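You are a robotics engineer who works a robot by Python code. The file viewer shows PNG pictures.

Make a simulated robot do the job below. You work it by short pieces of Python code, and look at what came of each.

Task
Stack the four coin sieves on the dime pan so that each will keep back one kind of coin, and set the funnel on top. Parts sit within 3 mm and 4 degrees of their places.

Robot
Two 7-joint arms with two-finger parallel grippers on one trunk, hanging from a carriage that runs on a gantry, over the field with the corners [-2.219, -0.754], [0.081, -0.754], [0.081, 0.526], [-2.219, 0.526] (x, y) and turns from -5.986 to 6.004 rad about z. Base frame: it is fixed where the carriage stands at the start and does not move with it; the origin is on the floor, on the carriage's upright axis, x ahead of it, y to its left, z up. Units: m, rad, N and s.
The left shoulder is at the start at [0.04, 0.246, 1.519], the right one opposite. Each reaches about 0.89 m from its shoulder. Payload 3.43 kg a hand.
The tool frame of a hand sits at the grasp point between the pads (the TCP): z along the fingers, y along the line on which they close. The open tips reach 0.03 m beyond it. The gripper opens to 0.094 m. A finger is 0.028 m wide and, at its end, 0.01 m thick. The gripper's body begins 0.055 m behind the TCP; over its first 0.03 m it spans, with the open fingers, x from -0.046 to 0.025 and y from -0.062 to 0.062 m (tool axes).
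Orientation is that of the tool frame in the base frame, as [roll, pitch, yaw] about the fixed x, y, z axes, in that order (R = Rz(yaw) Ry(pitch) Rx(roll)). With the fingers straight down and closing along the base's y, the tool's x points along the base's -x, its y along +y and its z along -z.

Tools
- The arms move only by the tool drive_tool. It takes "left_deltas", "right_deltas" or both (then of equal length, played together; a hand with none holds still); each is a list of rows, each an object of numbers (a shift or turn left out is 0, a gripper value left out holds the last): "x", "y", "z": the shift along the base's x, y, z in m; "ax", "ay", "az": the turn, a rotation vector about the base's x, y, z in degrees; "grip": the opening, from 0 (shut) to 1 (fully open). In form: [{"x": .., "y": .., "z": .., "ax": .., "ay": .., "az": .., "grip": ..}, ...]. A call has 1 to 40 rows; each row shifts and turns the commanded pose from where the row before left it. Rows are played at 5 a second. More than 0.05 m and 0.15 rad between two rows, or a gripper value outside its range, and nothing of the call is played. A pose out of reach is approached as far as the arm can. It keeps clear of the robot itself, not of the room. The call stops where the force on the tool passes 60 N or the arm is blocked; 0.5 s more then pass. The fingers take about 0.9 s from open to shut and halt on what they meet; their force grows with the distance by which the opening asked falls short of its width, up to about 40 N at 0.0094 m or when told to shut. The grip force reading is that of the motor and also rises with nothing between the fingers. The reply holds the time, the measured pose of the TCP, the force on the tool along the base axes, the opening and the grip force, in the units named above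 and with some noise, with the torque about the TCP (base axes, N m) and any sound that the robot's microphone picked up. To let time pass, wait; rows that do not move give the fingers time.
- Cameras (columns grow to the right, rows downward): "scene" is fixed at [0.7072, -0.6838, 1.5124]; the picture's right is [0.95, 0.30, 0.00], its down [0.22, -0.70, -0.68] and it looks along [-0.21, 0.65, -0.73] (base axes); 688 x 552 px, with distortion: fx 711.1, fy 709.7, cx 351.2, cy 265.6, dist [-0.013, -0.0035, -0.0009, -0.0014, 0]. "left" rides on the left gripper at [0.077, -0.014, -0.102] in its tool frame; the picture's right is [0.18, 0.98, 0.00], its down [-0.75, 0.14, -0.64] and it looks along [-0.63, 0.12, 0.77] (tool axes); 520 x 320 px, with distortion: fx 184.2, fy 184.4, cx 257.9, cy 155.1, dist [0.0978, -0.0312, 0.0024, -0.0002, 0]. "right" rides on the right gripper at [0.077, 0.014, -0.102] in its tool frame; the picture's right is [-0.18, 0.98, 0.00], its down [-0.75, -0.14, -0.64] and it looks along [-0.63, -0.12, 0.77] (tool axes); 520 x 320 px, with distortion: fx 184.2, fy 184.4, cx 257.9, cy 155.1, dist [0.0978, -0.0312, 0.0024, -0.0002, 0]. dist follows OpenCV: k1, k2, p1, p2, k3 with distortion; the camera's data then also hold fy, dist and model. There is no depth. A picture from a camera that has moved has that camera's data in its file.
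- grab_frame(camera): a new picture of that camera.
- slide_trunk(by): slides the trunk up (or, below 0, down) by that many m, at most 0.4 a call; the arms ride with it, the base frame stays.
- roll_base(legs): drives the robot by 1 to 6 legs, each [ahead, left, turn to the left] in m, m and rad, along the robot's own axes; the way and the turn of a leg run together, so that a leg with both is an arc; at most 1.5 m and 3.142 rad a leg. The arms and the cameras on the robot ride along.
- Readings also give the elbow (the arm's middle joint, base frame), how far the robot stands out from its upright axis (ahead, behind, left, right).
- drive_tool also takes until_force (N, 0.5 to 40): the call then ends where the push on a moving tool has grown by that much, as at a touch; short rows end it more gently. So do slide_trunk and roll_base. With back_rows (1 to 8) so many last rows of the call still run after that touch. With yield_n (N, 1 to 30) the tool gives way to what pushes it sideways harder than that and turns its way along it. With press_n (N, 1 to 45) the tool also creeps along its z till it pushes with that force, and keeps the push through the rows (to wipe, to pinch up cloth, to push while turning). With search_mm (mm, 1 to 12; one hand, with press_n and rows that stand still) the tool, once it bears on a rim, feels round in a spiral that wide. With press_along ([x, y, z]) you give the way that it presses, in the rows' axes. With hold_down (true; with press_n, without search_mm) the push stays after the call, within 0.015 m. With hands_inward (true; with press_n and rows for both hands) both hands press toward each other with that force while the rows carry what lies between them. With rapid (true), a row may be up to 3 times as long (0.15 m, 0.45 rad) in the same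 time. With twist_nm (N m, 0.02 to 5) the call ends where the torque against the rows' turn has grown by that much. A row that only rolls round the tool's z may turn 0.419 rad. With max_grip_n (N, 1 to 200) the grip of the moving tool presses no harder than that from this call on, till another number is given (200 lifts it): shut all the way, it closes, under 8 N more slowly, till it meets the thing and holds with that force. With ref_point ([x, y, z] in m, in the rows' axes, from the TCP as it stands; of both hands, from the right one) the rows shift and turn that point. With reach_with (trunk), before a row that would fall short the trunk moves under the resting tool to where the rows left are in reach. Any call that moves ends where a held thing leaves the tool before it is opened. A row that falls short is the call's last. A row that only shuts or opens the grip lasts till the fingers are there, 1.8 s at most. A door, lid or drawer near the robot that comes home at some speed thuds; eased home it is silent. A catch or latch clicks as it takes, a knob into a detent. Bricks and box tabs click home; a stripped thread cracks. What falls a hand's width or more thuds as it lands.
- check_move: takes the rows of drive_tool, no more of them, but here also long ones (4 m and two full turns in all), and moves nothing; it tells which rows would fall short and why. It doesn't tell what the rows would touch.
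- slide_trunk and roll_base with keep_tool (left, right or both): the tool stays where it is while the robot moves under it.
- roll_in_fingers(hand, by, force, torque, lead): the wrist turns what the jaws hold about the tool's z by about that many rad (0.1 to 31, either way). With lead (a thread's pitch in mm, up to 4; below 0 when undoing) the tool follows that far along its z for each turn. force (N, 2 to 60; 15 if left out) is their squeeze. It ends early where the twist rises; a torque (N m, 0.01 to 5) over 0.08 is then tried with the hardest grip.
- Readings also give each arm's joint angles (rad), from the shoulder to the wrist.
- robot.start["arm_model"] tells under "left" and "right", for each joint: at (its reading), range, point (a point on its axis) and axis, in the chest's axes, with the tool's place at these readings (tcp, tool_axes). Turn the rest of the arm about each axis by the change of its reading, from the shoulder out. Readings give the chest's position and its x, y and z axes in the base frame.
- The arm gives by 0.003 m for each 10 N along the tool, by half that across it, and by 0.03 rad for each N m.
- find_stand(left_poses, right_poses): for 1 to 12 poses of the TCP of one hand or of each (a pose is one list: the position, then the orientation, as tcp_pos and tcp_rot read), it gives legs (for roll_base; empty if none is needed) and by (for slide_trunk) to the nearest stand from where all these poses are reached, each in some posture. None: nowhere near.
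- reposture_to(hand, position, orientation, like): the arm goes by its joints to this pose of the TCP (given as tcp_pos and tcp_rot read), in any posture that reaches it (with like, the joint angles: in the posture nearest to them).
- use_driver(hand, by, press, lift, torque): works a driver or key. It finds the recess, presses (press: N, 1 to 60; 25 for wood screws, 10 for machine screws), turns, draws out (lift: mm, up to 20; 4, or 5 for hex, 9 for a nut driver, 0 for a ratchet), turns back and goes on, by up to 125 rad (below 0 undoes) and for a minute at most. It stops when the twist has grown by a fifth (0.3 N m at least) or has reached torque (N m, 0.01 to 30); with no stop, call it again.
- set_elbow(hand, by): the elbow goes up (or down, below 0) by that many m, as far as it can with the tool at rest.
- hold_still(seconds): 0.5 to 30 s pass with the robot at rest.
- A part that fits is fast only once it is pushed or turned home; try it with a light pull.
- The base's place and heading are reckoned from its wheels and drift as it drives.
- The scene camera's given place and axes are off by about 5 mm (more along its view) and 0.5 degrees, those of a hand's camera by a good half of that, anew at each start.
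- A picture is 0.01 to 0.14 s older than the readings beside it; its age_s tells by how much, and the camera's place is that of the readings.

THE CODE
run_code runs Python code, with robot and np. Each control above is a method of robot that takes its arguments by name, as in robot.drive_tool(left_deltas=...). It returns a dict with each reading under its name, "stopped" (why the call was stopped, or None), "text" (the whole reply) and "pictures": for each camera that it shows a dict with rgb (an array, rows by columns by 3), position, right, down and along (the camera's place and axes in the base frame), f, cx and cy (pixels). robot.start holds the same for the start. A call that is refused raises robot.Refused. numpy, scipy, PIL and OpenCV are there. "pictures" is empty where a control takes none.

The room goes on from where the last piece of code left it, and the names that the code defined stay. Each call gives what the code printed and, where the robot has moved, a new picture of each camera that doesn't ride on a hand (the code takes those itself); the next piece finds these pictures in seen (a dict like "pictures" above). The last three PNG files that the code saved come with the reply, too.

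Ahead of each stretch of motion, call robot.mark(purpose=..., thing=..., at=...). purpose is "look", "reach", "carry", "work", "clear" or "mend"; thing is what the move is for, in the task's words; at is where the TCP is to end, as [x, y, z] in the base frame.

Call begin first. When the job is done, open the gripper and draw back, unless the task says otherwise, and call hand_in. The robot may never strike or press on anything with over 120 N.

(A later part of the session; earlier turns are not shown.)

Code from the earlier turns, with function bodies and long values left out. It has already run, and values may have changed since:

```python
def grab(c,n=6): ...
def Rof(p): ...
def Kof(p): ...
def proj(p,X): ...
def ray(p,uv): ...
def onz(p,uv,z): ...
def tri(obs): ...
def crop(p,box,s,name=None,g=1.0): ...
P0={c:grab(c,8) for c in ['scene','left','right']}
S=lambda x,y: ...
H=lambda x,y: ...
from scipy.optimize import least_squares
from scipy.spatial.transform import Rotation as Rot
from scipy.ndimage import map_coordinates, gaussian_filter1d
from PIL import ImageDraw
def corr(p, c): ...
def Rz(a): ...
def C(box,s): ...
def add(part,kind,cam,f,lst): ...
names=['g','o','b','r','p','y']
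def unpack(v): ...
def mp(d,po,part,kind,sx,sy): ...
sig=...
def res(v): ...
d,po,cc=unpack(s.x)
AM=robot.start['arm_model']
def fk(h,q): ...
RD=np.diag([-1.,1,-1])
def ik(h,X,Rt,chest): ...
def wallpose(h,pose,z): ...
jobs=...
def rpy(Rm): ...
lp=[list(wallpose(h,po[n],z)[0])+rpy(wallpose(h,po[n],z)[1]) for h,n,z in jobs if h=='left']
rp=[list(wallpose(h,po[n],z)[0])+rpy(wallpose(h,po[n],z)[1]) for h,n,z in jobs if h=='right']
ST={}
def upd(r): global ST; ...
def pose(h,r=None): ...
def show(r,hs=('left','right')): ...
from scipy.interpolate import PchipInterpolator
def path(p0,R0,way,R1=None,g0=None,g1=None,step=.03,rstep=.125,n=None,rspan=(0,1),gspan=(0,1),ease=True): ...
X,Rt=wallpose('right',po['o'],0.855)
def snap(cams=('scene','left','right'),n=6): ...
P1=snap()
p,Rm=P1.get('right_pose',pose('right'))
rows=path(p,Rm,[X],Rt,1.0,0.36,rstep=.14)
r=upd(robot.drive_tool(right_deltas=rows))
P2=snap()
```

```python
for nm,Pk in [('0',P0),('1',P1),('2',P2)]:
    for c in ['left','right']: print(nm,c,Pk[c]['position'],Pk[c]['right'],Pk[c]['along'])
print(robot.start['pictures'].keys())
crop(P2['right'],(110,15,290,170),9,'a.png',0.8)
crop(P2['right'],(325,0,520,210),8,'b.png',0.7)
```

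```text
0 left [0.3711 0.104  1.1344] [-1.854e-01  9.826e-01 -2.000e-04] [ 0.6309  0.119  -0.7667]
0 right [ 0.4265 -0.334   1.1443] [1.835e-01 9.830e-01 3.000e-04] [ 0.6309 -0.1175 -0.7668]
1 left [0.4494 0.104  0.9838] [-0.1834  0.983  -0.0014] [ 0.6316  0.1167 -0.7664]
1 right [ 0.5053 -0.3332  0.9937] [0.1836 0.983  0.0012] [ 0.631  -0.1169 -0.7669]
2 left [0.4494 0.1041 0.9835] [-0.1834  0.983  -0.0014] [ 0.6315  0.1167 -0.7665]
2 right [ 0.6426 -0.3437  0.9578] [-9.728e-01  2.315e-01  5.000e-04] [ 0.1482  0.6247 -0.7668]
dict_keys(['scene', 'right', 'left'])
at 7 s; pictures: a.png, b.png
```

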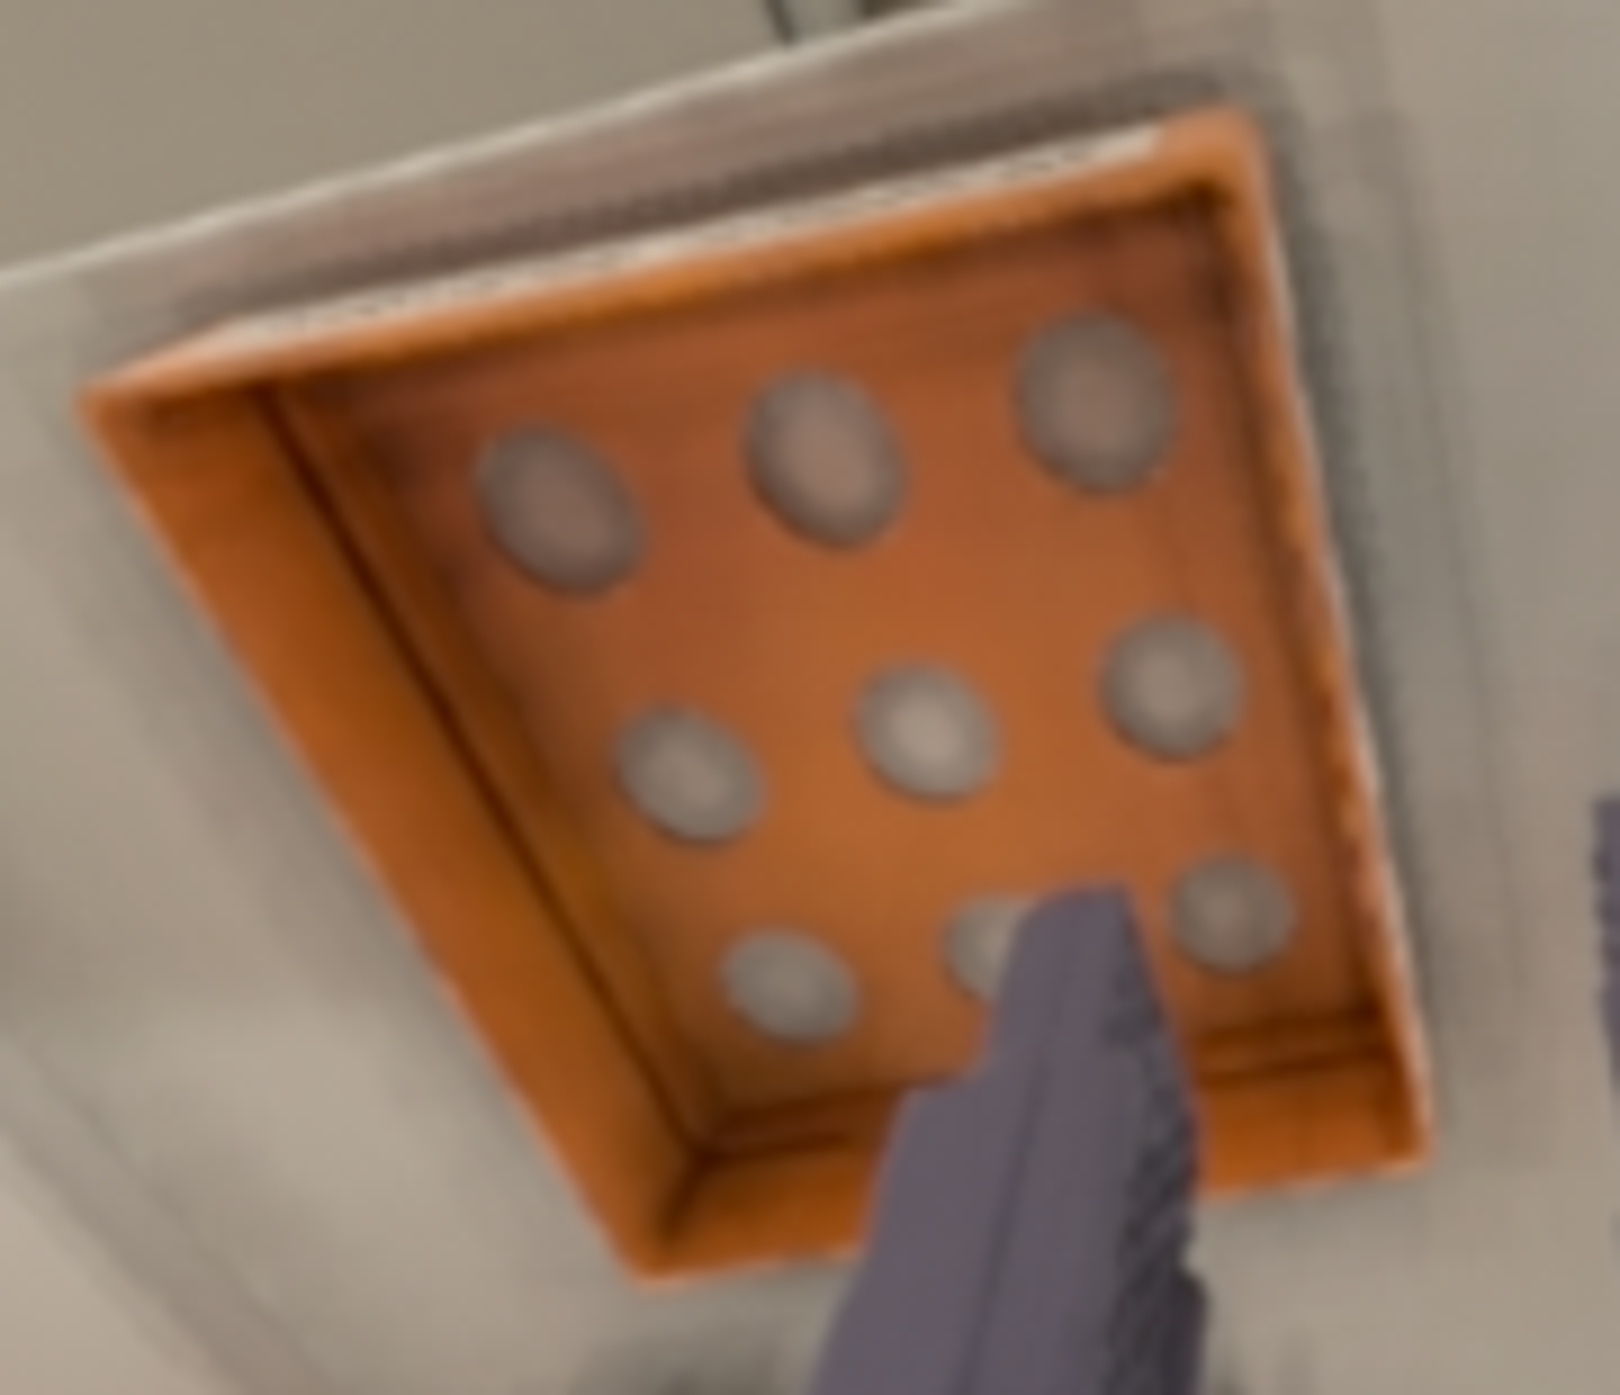

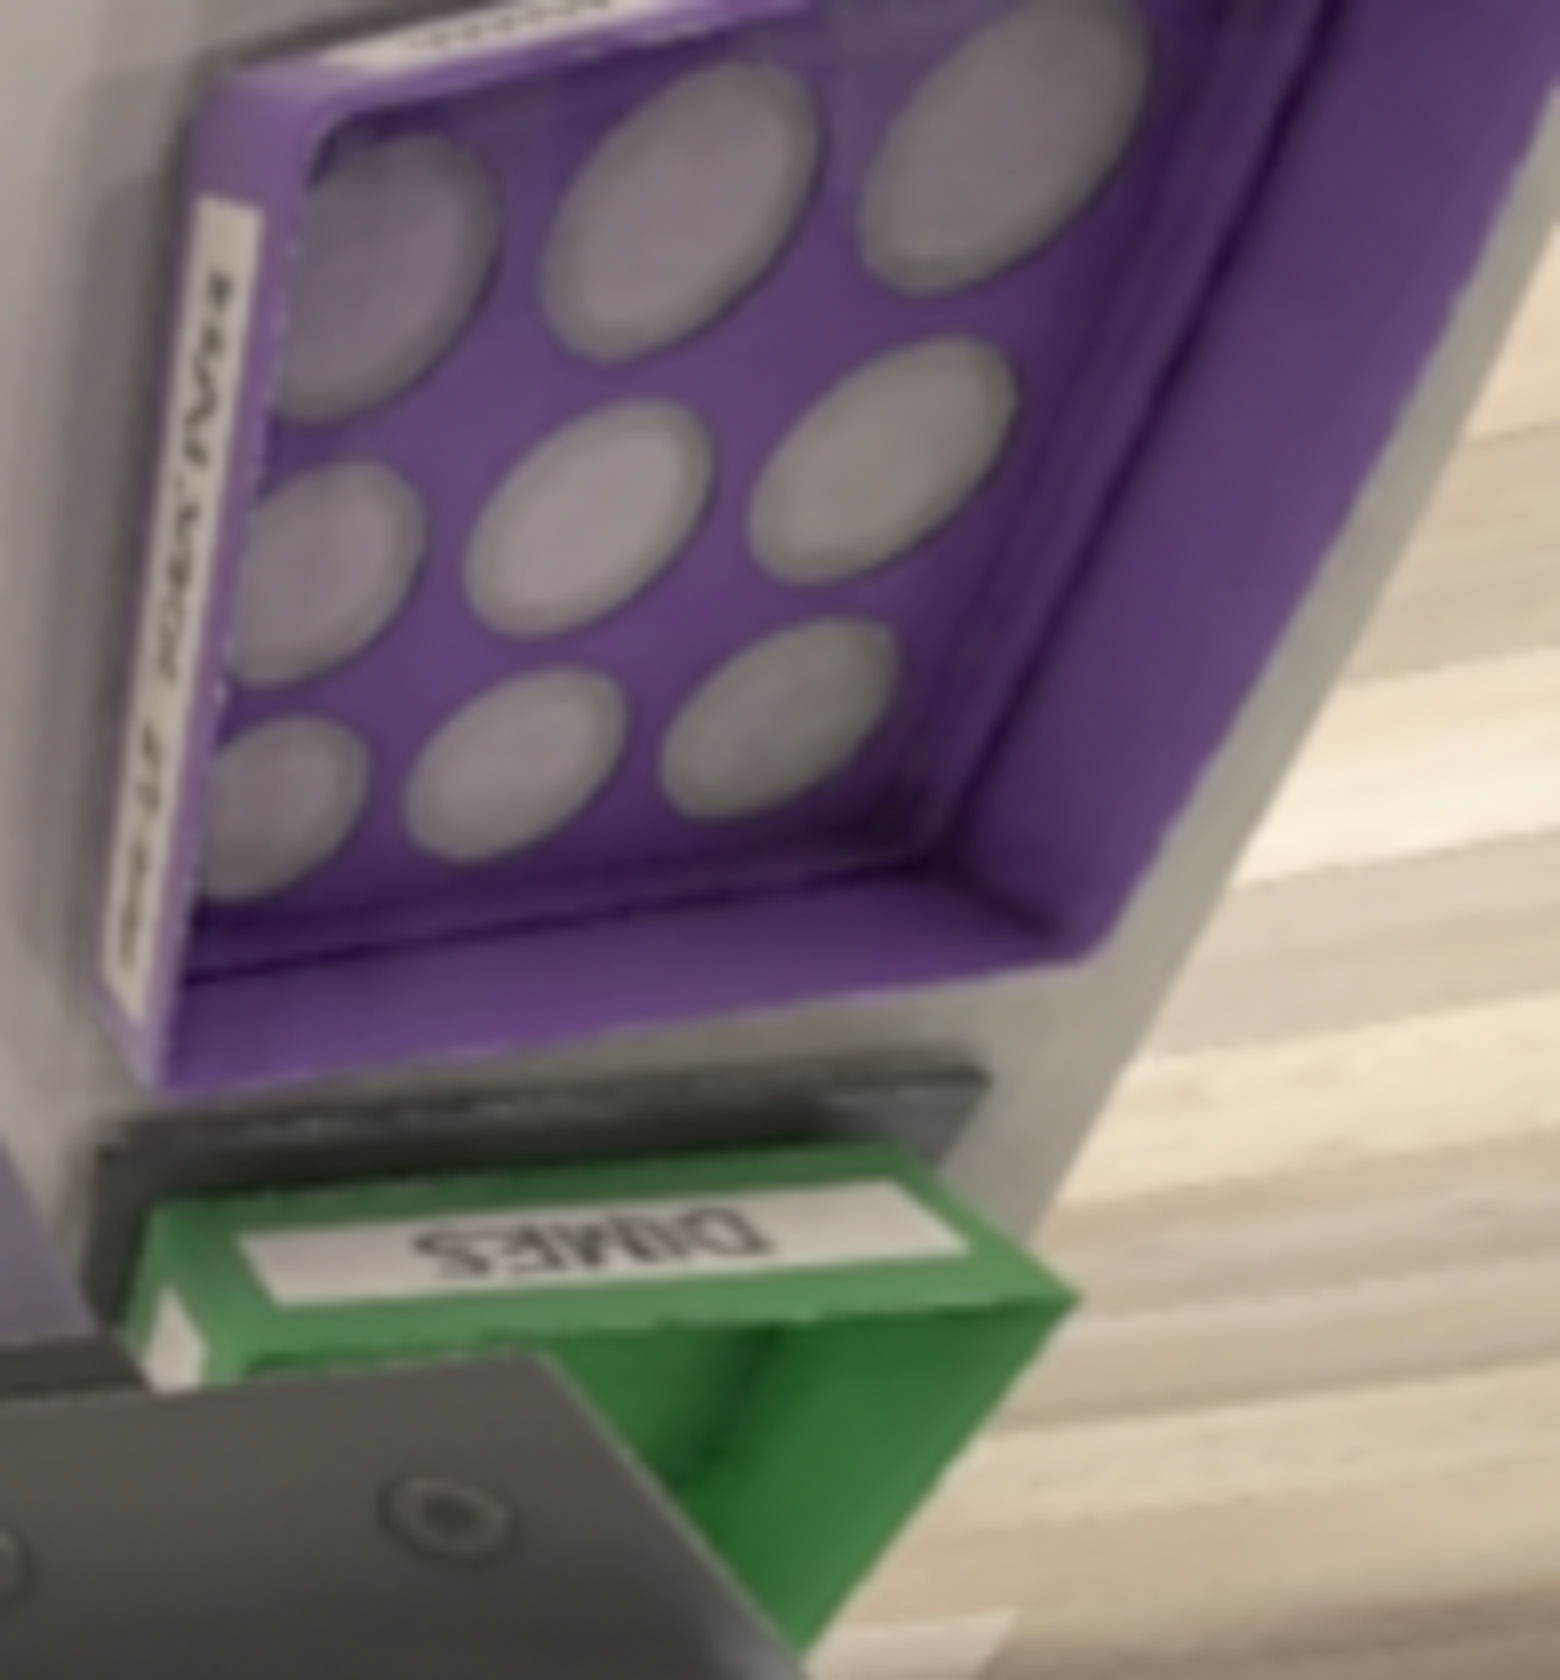

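```python
HUE={'g':(45,110,50),'o':(165,80,25),'b':(35,70,140),'r':(140,35,35),'p':(80,45,115),'y':(160,135,25)}
HOLE={'o':.0185,'b':.0201,'r':.0227,'p':.027}
def hdir(n):
    v=np.array(HUE[n],float); v-=v.mean(); return v/np.linalg.norm(v)
D=dict(W=.11,Hw=.028,Hf=.033,tf=.0015,pitch=.032,Ll=.046,Lt=.006,Lb=.022,Hg=.037,Lgt=.010,Lgb=.027,Hy=.039,Ty=.02,Hty=.04,zs=.7855,zg=.7953,zy=.7967)
DK=list(D)
# a feature point = part-frame point, linear in the dimensions: X = c + A @ dims
def feats(n,camp):
    out=[]
    def E(**k):
        v=np.zeros(len(DK))
        for a,b in k.items(): v[DK.index(a)]=b
        return v
    Z=np.zeros(len(DK)); Hk={'g':'Hg','y':'Hy'}.get(n,'Hw'); lt,lb=('Lgt','Lgb') if n=='g' else ('Lt','Lb')
    ez=np.array([0,0,1.])
    for k in range(4):
        nr=Rz(k*np.pi/2)@[1,0,0]; tg=Rz(k*np.pi/2)@[0,1,0]; front=camp@nr>D['W']/2
        face=np.outer(nr,E(W=.5))
        for s in np.linspace(-.047,.047,17):
            if front: out.append(('bot',tg*s,face-np.outer(ez,E(**{Hk:1})),tg,-ez))
            else: out.append(('rim',tg*s,face,tg,ez+nr*.3))
        if front and n!='y':
            for s in np.linspace(-.041,.041,12):
                out.append(('lab',tg*s,face-np.outer(ez,E(**{lt:1})),tg,-ez))
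                out.append(('lab',tg*s,face-np.outer(ez,E(**{lb:1})),tg,ez))
            for sg in (-1,1):
                for w in (.3,.5,.7):
                    out.append(('labe',np.zeros(3),face+np.outer(tg,E(Ll=sg))-np.outer(ez,E(**{lt:w,lb:1-w})),ez,-sg*tg))
        if n=='y':
            for s in np.linspace(-.013,.013,6):
                out.append(('thr',tg*s,np.outer(nr,E(Ty=1))-np.outer(ez,E(Hty=1)),tg,-nr))
    if n in HOLE:
        for i in(-1,0,1):
            for j in(-1,0,1):
                cen=np.array([i,j,0.])
                for a in np.arange(10)*np.pi/5+.2:
                    u=np.array([np.cos(a),np.sin(a),0]); far=(camp-cen*D['pitch']-u*HOLE[n]/2)@u<0
                    out.append(('hole',u*HOLE[n]/2,np.outer(cen,E(pitch=1))-np.outer(ez,E(Hf=1,tf=1. if far else 0)),np.cross(ez,u),-u))
    return out
def hitbox(o,X,lo,hi):
    d=X-o; d=np.where(np.abs(d)<1e-12,1e-12,d); t1=(np.array(lo)-o)/d; t2=(np.array(hi)-o)/d
    a=np.minimum(t1,t2).max(1); b=np.maximum(t1,t2).min(1); return (a<b)&(b>0)&(a<1)
def toolof(p):
    h=p['cam']; sg=1 if h=='right' else -1
    Rc=MR[h]; Rt_=Rof(p).T@Rc; return p['position']-Rt_@np.array([.077,.014*sg,-.102]),Rt_
MR={'right':Rof(P0['right'])@RD,'left':Rof(P1['left'])@RD}
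def measure(p,n,poses,gap=None,rng=3.0,thr=6.):
    Rp,tp=poses[n]; dv=np.array([D[k] for k in DK]); camp=Rp.T@(p['position']-tp)
    F=feats(n,camp); kind=np.array([f[0] for f in F]); c=np.array([f[1] for f in F]); A=np.array([f[2] for f in F]); tg=np.array([f[3] for f in F]); od=np.array([f[4] for f in F],float)
    Xl=c+A@dv; X=Xl@Rp.T+tp
    zc=(X-p['position'])@p['along']; dd=np.linalg.norm(X-p['position'],axis=1); ok=zc/dd>.5
    uv=proj(p,X); t2=proj(p,X+tg@Rp.T*1e-4)-uv; t2/=np.linalg.norm(t2,axis=1)[:,None]
    nn=np.c_[-t2[:,1],t2[:,0]]; o2=(proj(p,X+od@Rp.T*1e-3)-uv); sc_=(o2*nn).sum(1); nn*=np.sign(sc_)[:,None]
    Hh,Ww=p['rgb'].shape[:2]; ok&=(uv[:,0]>4)&(uv[:,0]<Ww-5)&(uv[:,1]>4)&(uv[:,1]<Hh-5)
    sc_=np.abs(sc_)
    ok&=~((kind=='lab')&(sc_*5<2.2)); ok&=~((kind=='bot')&(sc_*5<2.2)&(n!='y')); ok&=~((kind=='labe')&(np.linalg.norm(proj(p,X+tg@Rp.T*1e-3)-uv,axis=1)*16<5))
    o=p['position']
    for off in (-2.,0,2.):
        Xo=o+ray(p,np.clip(uv+nn*off,-50,800))*(dd[:,None]-0.002)
        for m,(Rq,tq) in poses.items():
            Hm=D[{'g':'Hg','y':'Hy'}.get(m,'Hw')]; w=D['W']/2; ol=Rq.T@(o-tq); Xq=(Xo-tq)@Rq
            hit=np.zeros(len(X),bool)
            for lo,hi in [((w-.002,-w,-Hm),(w,w,0)),((-w,-w,-Hm),(-w+.002,w,0)),((-w,w-.002,-Hm),(w,w,0)),((-w,-w,-Hm),(w,-w+.002,0))]: hit|=hitbox(ol,Xq,lo,hi)
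            if m==n: hit&=(kind=='hole')|(kind=='thr')
            else: hit|=hitbox(ol,Xq,(-w+.003,-w+.003,-Hm-.007),(w-.003,w-.003,-Hm+.001))
            ok&=~hit
        if p['cam']!='scene':
            tt,Rt_=toolof(p); ol=Rt_.T@(o-tt); Xq=(Xo-tt)@Rt_; g=gap/2
            for lo,hi in [((-.016,g-.001,-.06),(.016,g+.012,.032)),((-.016,-g-.012,-.06),(.016,-g+.001,.032)),((-.016,g,-.06),(.016,g+.023,.012)),((-.016,-g-.023,-.06),(.016,-g,.012)),((-.046,-.075,-.2),(.022,.075,-.052))]: ok&=~hitbox(ol,Xq,lo,hi)
    img=p['rgb']; ch=img@hdir(n); ss=np.arange(-rng-2.5,rng+2.51,.25)
    pr=0
    for tt_ in (-1,0,1):
        g=uv[:,None,:]+nn[:,None,:]*ss[None,:,None]+t2[:,None,:]*tt_*np.where(kind=='hole',.5,1.)[:,None,None]
        pr=pr+map_coordinates(ch,[g[...,1],g[...,0]],order=3,mode='nearest')/3
    gr=-gaussian_filter1d(pr,2.,axis=1,order=1)*4; win=np.abs(ss)<=rng
    i=np.argmax(np.where(win,gr,-1e9),1); ar=np.arange(len(X)); a,b,c_=gr[ar,i-1],gr[ar,i],gr[ar,i+1]
    ok&=(b>=a)&(b>=c_)&(b>thr); sft=ss[i]+.25*.5*(a-c_)/np.minimum(a-2*b+c_,-1e-9)
    q=uv+nn*sft[:,None]; ins=q-nn*1.6
    col=np.stack([map_coordinates(img[...,k],[ins[:,1],ins[:,0]],order=1,mode='nearest') for k in range(3)],1); cv_=col-col.mean(1)[:,None]
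    ok&=(cv_@hdir(n))/(np.linalg.norm(cv_,axis=1)+1e-6)>.85
    return dict(n=n,kind=kind[ok],c=c[ok],A=A[ok],q=q[ok],nn=nn[ok],sft=sft[ok])
def overlay(p,poses,ms=(),box=None,s=3,name='a.png',g=.8):
    Hh,Ww=p['rgb'].shape[:2]; box=box or (0,0,Ww,Hh); im=crop(p,box,s,None,g); dr=ImageDraw.Draw(im)
    T=lambda uv:[((u-box[0]+.5)*s-.5,(v-box[1]+.5)*s-.5) for u,v in uv]
    for n,(Rp,tp) in poses.items():
        w=D['W']/2; Hm=D[{'g':'Hg','y':'Hy'}.get(n,'Hw')]
        for z in (0,-Hm):
            cs=np.array([[w,w,z],[-w,w,z],[-w,-w,z],[w,-w,z],[w,w,z]])
            for a,b in zip(cs[:-1],cs[1:]):
                X=np.linspace(a,b,25)@Rp.T+tp; v=X-p['position']; X=X[v@p['along']/np.linalg.norm(v,axis=1)>.5]
                if len(X)>1: dr.line(T(proj(p,X)),fill=(255,255,255) if z==0 else (0,255,255))
    for m in ms:
        for u,v in T(m['q']): dr.ellipse([u-1.5,v-1.5,u+1.5,v+1.5],fill=(0,255,0))
    im.save(name)
for c in P0: P0[c]['cam']=c
# unknowns, by name: value, prior mean, prior sigma
V={}
def var(k,val,sg,mean=None): V[k]=[np.array(val,float),np.array(val if mean is None else mean,float),np.ones(len(val))*np.array(sg,float)]
var('dims',[D[k] for k in DK],[.0002 if k=='W' else .0005 if k=='tf' else .005 for k in DK])
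for c in cc: var('m_'+c,cc[c],sig[c],np.zeros(6))
for n in names: var('s_'+n,po[n],[.02,.02,.1])
var('base0',[0,0,0],[.001,.001,.002]); var('bias',[0,0,0],.3)
def static(n):
    def f():
        x,y,a=V['s_'+n][0]; return Rz(a),np.array([x,y,D[{'g':'zg','y':'zy'}.get(n,'zs')]])
    f.deps=['s_'+n]; return f
VIEWS={}
def addview(key,p,parts,gap=None,epoch=1,use=None):
    if p['cam']!='scene': var('n_'+key,np.zeros(6),[.0008]*3+[.0015]*3)
    VIEWS[key]=dict(p=p,parts=dict(parts),gap=gap,epoch=epoch,ms=[],use=use or list(parts))
def camof(key):
    v=VIEWS[key]; p=v['p']; c=V['m_'+p['cam']][0]
    if p['cam']!='scene': c=c+V['n_'+key][0]
    q=corr(p,c)
    if v['epoch']==0 and p['cam']!='scene':
        b=V['base0'][0]; Rb=Rz(b[2]); q['position']=Rb@q['position']+[b[0],b[1],0]
        for k in('right','down','along'): q[k]=Rb@q[k]
    return q
def posesof(key): return {n:f() for n,f in VIEWS[key]['parts'].items()}
def remeasure(key,rng=3.):
    v=VIEWS[key]; p=camof(key); ps=posesof(key); v['ms']=[m for m in (measure(p,n,ps,v['gap'],rng,3. if p['cam']=='scene' else 4.) for n in v['use']) if len(m['q'])>3]
def vres(key):
    v=VIEWS[key]; dv=V['dims'][0]; D.update(zip(DK,dv)); p=camof(key); b=V['bias'][0][['scene','left','right'].index(p['cam'])]; out=[np.zeros(0)]
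    for m in v['ms']:
        Rp,tp=v['parts'][m['n']](); uv=proj(p,(m['c']+m['A']@dv)@Rp.T+tp); out.append((((m['q']-uv)*m['nn']).sum(1)-b)/.45)
    return np.concatenate(out)
def vdeps(key):
    v=VIEWS[key]; d=['dims','bias','m_'+v['p']['cam']]
    if v['p']['cam']!='scene': d+=['n_'+key]+(['base0'] if v['epoch']==0 else [])
    for m in v['ms']: d+=v['parts'][m['n']].deps
    return list(dict.fromkeys(d))
def solve(keys=None,free=None,it=4):
    global COV,IDX
    keys=keys or list(VIEWS); free=free or list(dict.fromkeys(sum([vdeps(k) for k in keys],[])))
    IDX={}; N=0
    for k in free: IDX[k]=slice(N,N+len(V[k][0])); N+=len(V[k][0])
    for _ in range(it):
        Hs=np.zeros((N,N)); g=np.zeros(N)
        for k in free:
            w=1/V[k][2]**2; Hs[IDX[k],IDX[k]]+=np.diag(w); g[IDX[k]]+=w*(V[k][0]-V[k][1])
        for key in keys:
            r0=vres(key)
            if not len(r0): continue
            J=np.zeros((len(r0),N))
            for k in vdeps(key):
                if k not in IDX: continue
                for i in range(len(V[k][0])):
                    V[k][0][i]+=1e-6; J[:,IDX[k].start+i]=(vres(key)-r0)/1e-6; V[k][0][i]-=1e-6
            w=1/(1+(r0/1.0)**2)*.5; Hs+=J.T@(J*w[:,None]); g+=J.T@(w*r0)
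        dx=-np.linalg.solve(Hs,g)
        for k in free: V[k][0]+=dx[IDX[k]]
        D.update(zip(DK,V['dims'][0]))
    COV=np.linalg.inv(Hs)
def sd(k): return np.sqrt(np.diag(COV))[IDX[k]]
def report(keys=None):
    for key in keys or VIEWS:
        r=vres(key)*.45; print(key,len(r),'med|r| %.2f px'%np.median(np.abs(r)) if len(r) else '',{m['n']:len(m['q']) for m in VIEWS[key]['ms']},(V['n_'+key][0]*1000).round(1) if 'n_'+key in V else '')
def summary():
    print({k:round(D[k]*1000,1) for k in DK}); print('sd z',sd('dims')[-3:]*1000)
    for n in names: print(n,V['s_'+n][0][:2].round(4),np.degrees(V['s_'+n][0][2]).round(2),(sd('s_'+n)*1000).round(1) if 's_'+n in IDX else '')
    for c in ['scene','left','right']: print(c,(V['m_'+c][0][:3]*1000).round(1),np.degrees(V['m_'+c][0][3:]).round(2))
    print('base0',V['base0'][0]*1000,'bias',V['bias'][0])
WORLD={n:static(n) for n in names}
addview('s0',P0['scene'],WORLD,epoch=0); addview('l0',P0['left'],WORLD,.094,0); addview('r0',P0['right'],WORLD,.094,0)
addview('l1',P1['left'],WORLD,.094); addview('r1',P1['right'],WORLD,.094); addview('r2',P2['right'],WORLD,.039)
for rng in (4,3,2,1.5):
    for k in VIEWS: remeasure(k,rng)
    solve()
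report(); summary()
overlay(camof('r2'),posesof('r2'),VIEWS['r2']['ms'],(100,0,520,220),4,'a.png')
overlay(camof('s0'),posesof('s0'),VIEWS['s0']['ms'],(230,190,610,535),5,'b.png')
overlay(camof('l1'),posesof('l1'),VIEWS['l1']['ms'],(0,0,300,220),5,'c.png')
```

```text
s0 708 med|r| 0.11 px {'g': 56, 'o': 138, 'b': 144, 'r': 170, 'p': 116, 'y': 84} 
l0 354 med|r| 0.12 px {'g': 28, 'o': 65, 'b': 109, 'p': 117, 'y': 35} [-0.  -0.7  0.5  0.4 -0.8  0.9]
r0 407 med|r| 0.12 px {'g': 30, 'o': 81, 'b': 113, 'p': 124, 'y': 59} [ 0.3 -0.5  0.7  0.1  0.1 -0.5]
l1 165 med|r| 0.10 px {'g': 55, 'o': 24, 'b': 86} [-0.4  0.6 -0.4  0.1  1.  -0.5]
r1 154 med|r| 0.11 px {'g': 11, 'o': 48, 'r': 34, 'p': 57, 'y': 4} [-0.5  0.1 -0.6 -0.8 -0.4  0.2]
r2 266 med|r| 0.11 px {'g': 45, 'o': 99, 'r': 5, 'p': 117} [-0.1  0.7 -0.1  0.1  0.   0.4]
{'W': np.float64(110.3), 'Hw': np.float64(27.6), 'Hf': np.float64(31.8), 'tf': np.float64(0.5), 'pitch': np.float64(31.6), 'Ll': np.float64(47.1), 'Lt': np.float64(4.6), 'Lb': np.float64(21.6), 'Hg': np.float64(35.3), 'Lgt': np.float64(8.6), 'Lgb': np.float64(26.4), 'Hy': np.float64(38.2), 'Ty': np.float64(20.2), 'Hty': np.float64(39.8), 'zs': np.float64(785.8), 'zg': np.float64(795.5), 'zy': np.float64(797.6)}
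sd z [1.50175148 1.50429733 1.53872185]
g [ 0.5196 -0.0992] -6.71 [0.8 0.8 3.2]
o [ 0.715  -0.2713] -2.48 [0.8 0.8 2.9]
b [0.6011 0.0609] -10.22 [1.1 0.9 3.2]
r [ 0.7718 -0.1053] -9.03 [0.9 1.  3.4]
p [ 0.5217 -0.2556] -3.11 [0.7 0.7 2.7]
y [0.7593 0.0429] -12.37 [1.1 1.1 5.1]
scene [3.1 1.6 9.3] [ 0.16  0.52 -0.49]
left [-2.4 -0.7  0.4] [0.21 0.06 0.14]
right [-1.6  1.6 -0.4] [-0.24 -0.11  0.03]
base0 [-0.13922077  0.33731862 -0.31668186] bias [0.18434621 0.1505588  0.14405119]
at 7 s; pictures: a.png, b.png, c.png
```

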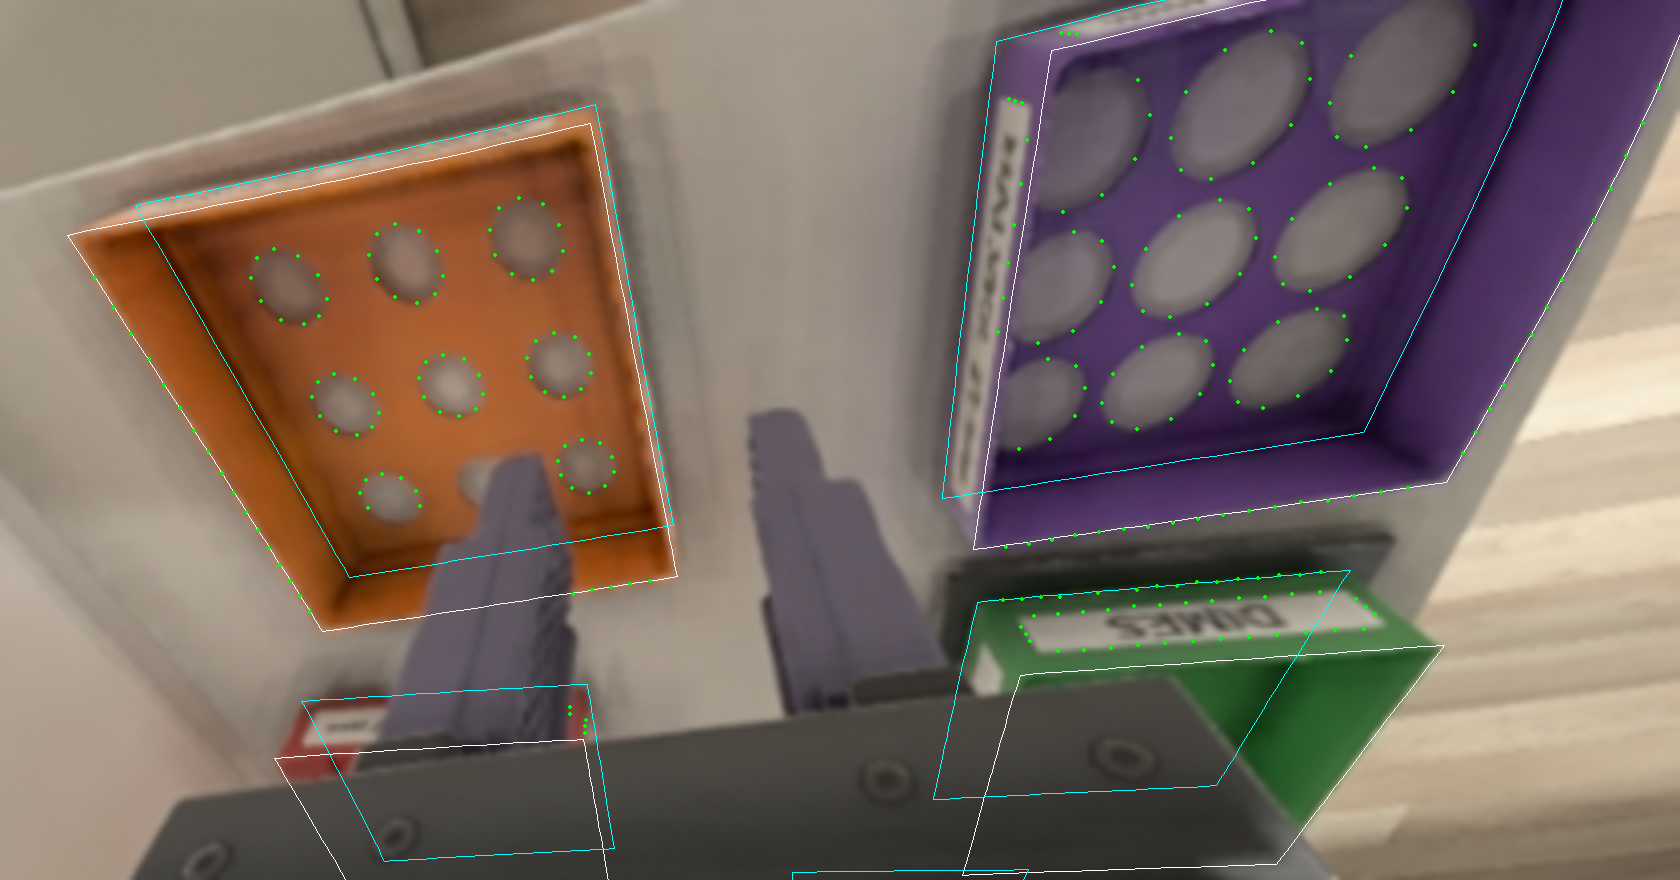

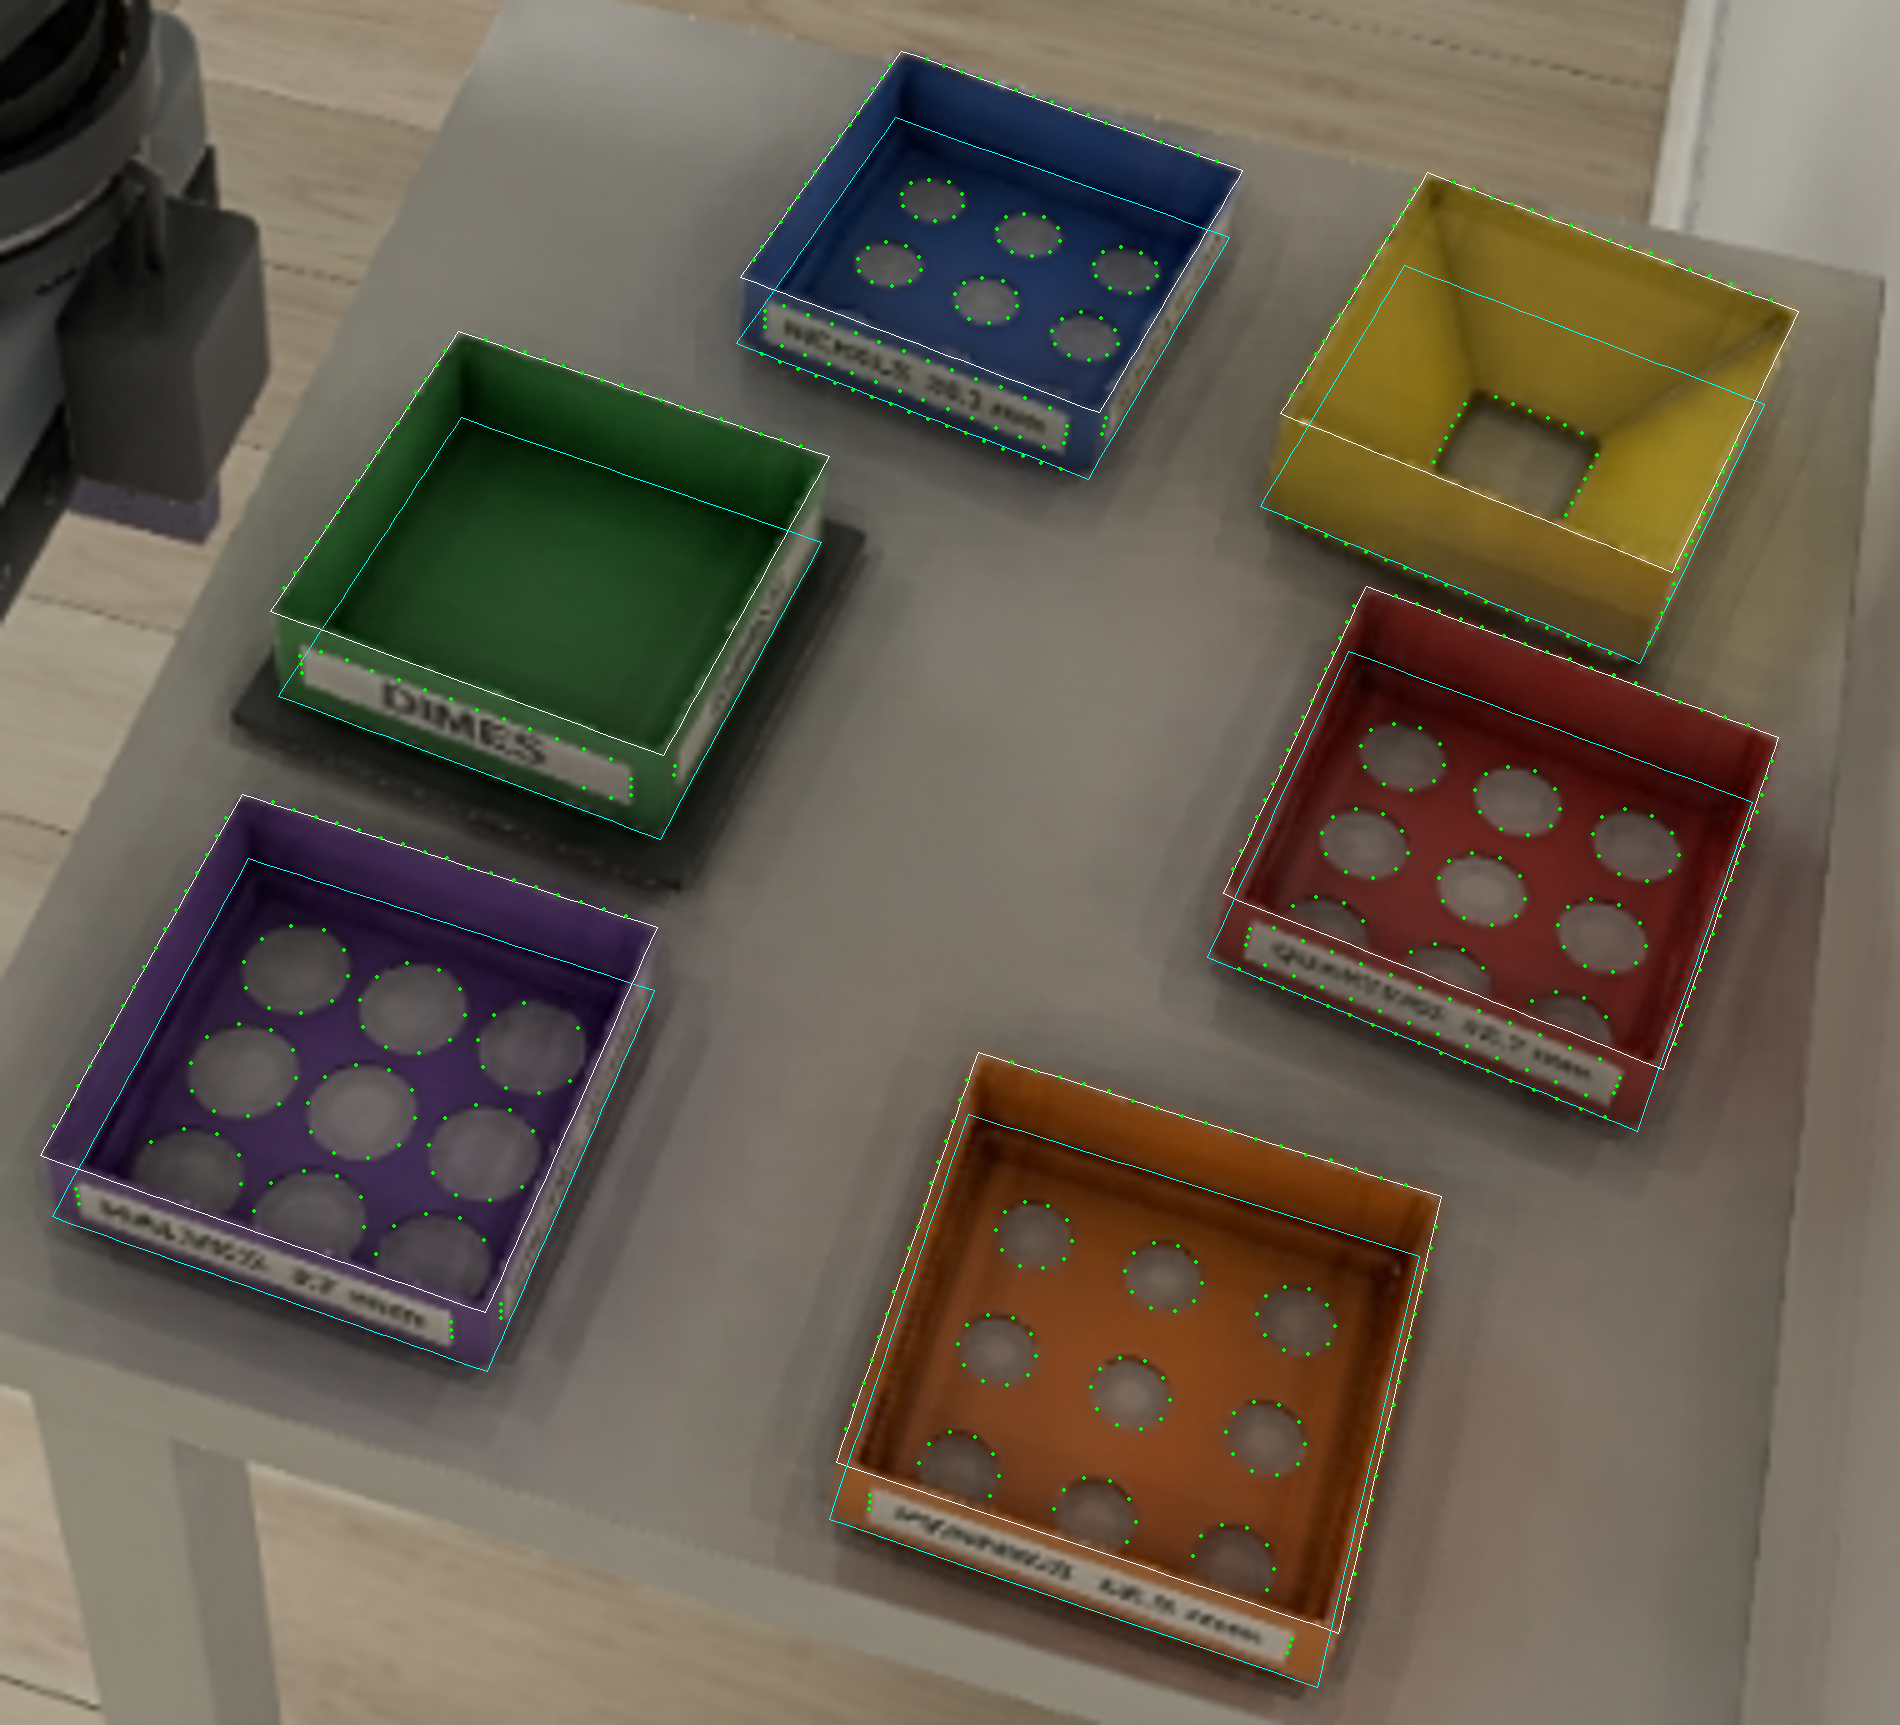

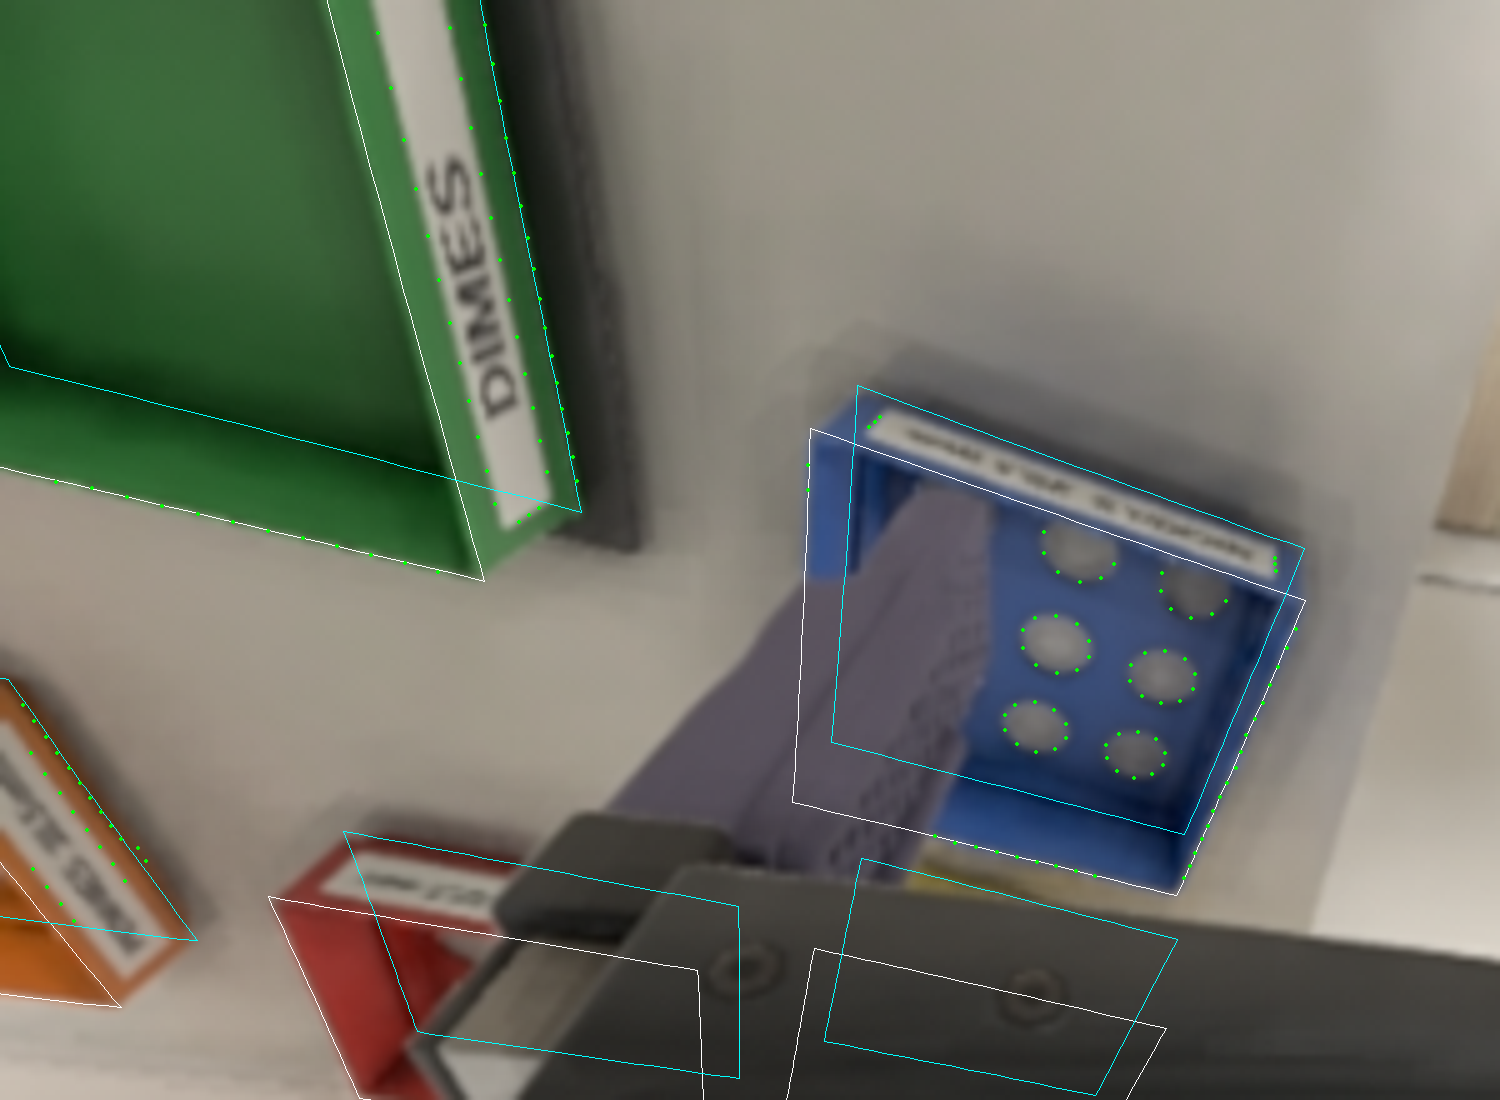

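```python
def tcpof(key):
    v=VIEWS[key]; return toolof(corr(v['p'],V['n_'+key][0]))
def graspof(h,Rp,tp,depth):
    return tp+Rp@[-.054,0,.03-depth], Rp@Rz(np.pi/2 if h=='right' else -np.pi/2)@RD
pc,Rc=tcpof('r2'); pr,Rr=pose('right'); print(pc,pr,Rot.from_matrix(Rc@Rr.T).as_rotvec())
p=(pc+pr)/2
X,Rt=graspof('right',*WORLD['o'](),.018); print(X)
robot.mark(purpose='reach',thing='pennies sieve',at=X.tolist())
rows=path(p,Rr,[X],Rt,.36,.17,step=.018)+[dict(grip=0.)]
r=upd(robot.drive_tool(right_deltas=rows)); show(r,['right'])
P3=snap(('scene','right'))
crop(P3['right'],(0,0,520,240),3,'a.png')
```

```text
[ 0.66053706 -0.26702676  0.85628333] [ 0.6604 -0.2677  0.8559] [-0.00081586 -0.00104082 -0.00121903]
[ 0.66101259 -0.26898066  0.79778271]
t 9.2 stopped None chest [0.0794, 0.0005, 1.3685]
  right [0.6612, -0.2703, 0.7971] [-3.139, 0.002, -1.613] F [-0.1, -0.8, -0.1] T [0.02, -0.02, -0.01] gap 0.0012 39.6 q [0.56, 0.119, -0.04, 0.785, -0.499, -1.312, -1.073]
at 9 s; pictures: scene, a.png
```

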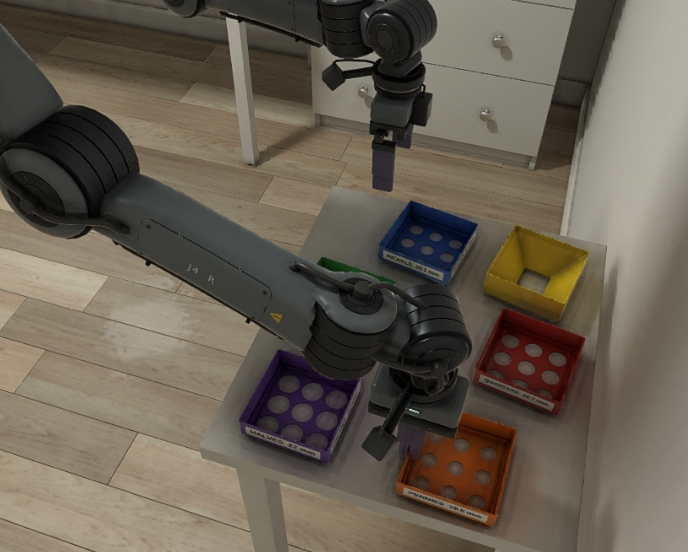

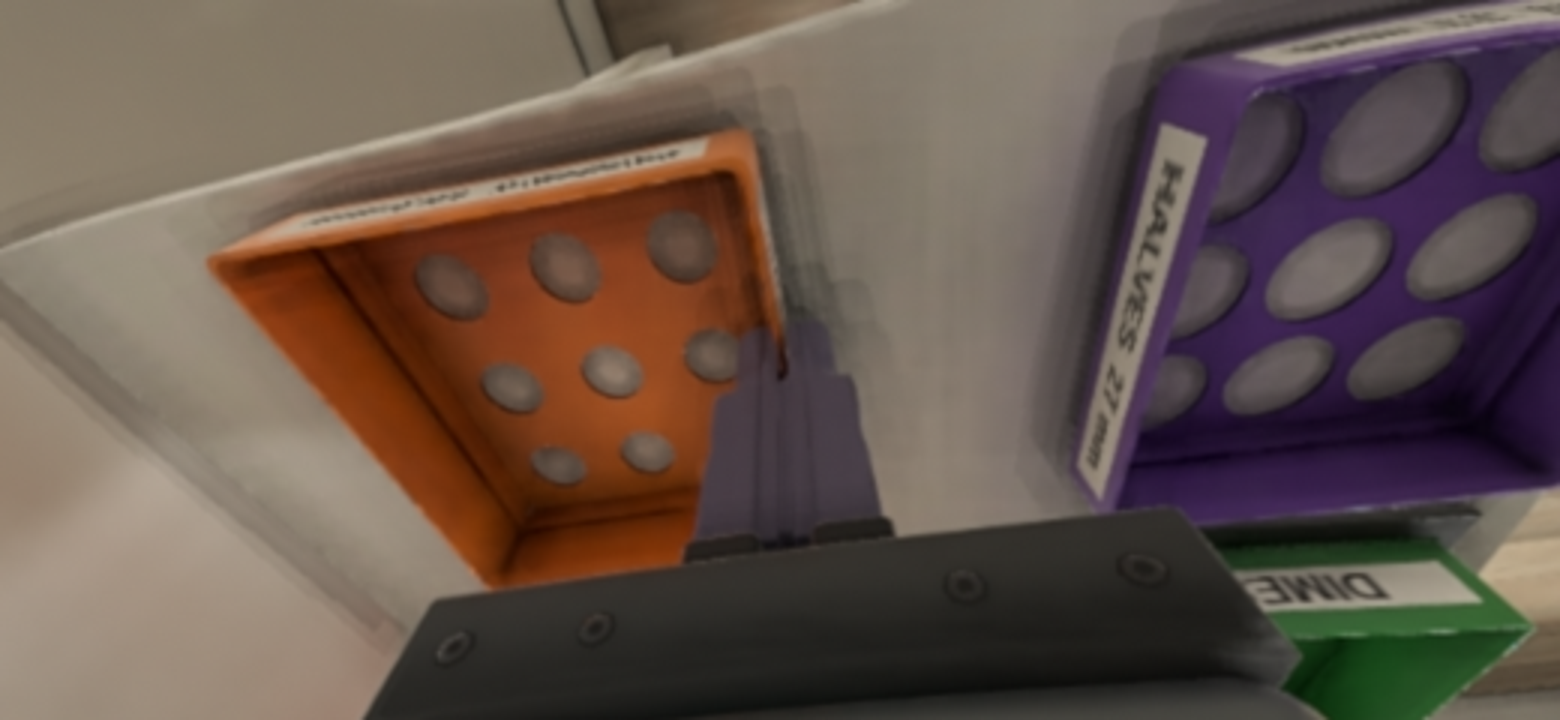

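```python
def free6(k):
    def f():
        v=V[k][0]; return Rot.from_rotvec(v[3:]).as_matrix(),v[:3].copy()
    f.deps=[k]; return f
def held(k,key,h):
    R0=(Rz(np.pi/2 if h=='right' else -np.pi/2)@RD).T
    def f():
        t,Rt_=tcpof(key); v=V[k][0]; return Rt_@R0@Rot.from_rotvec(v[3:]).as_matrix(), t+Rt_@R0@v[:3]
    f.deps=[k,'n_'+key]; return f
def fit(keys,free=None,rngs=(4,2.5,1.5)):
    for rng in rngs:
        for k in keys: remeasure(k,rng)
        solve(None if free is None else keys,free,3)
var('h_o3',[.054,0,-.012,0,0,0],[.001,.003,.003,.02,.02,.02])
Wd=dict(WORLD); Wd['o']=held('h_o3','r3','right')
addview('r3',P3['right'],Wd,.002); fit(['r3'],['h_o3','n_r3']); report(['r3']); print(V['h_o3'][0]*1000)
Rg,tg_=WORLD['g']()
X,Rt=graspof('right',Rg,tg_+[0,0,.028],.018); print(X)
robot.mark(purpose='carry',thing='pennies sieve',at=X.tolist())
pc,Rc=tcpof('r3'); pr,Rr=pose('right'); p=(pc+pr)/2
Xh=X+[0,0,.02]
rows=path(p,Rr,[p+[-.004,.004,.035],p+[-.05,.045,.066],(p+Xh)/2*[1,1,0]+[-.03,.027,.866],Xh],Rt,step=.032,rspan=(.2,1))
print(len(rows),robot.check_move(right_deltas=rows)['text'])
r=upd(robot.drive_tool(right_deltas=rows)); show(r,['right'])
P4=snap()
crop(P4['right'],(0,0,520,240),3,'a.png')
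```

```text
r3 207 med|r| 0.13 px {'o': 93, 'p': 114} [-1.   2.4 -0.9 -1.1  0.6  1.3]
[ 52.62854593   0.34189353 -12.13194634   1.76352422   5.52370473
   1.99886628]
[ 0.46599522 -0.09290674  0.83551844]
13 every row is in reach
t 12.3 stopped None chest [0.0794, 0.0005, 1.3686]
  right [0.4668, -0.0929, 0.8555] [-3.139, -0.005, -1.683] F [0.0, -0.5, -0.5] T [0.01, -0.03, -0.01] gap 0.0009 40.2 q [-0.038, -0.073, -0.234, 1.716, -0.606, -1.721, -0.628]
at 12 s; pictures: scene, a.png
```

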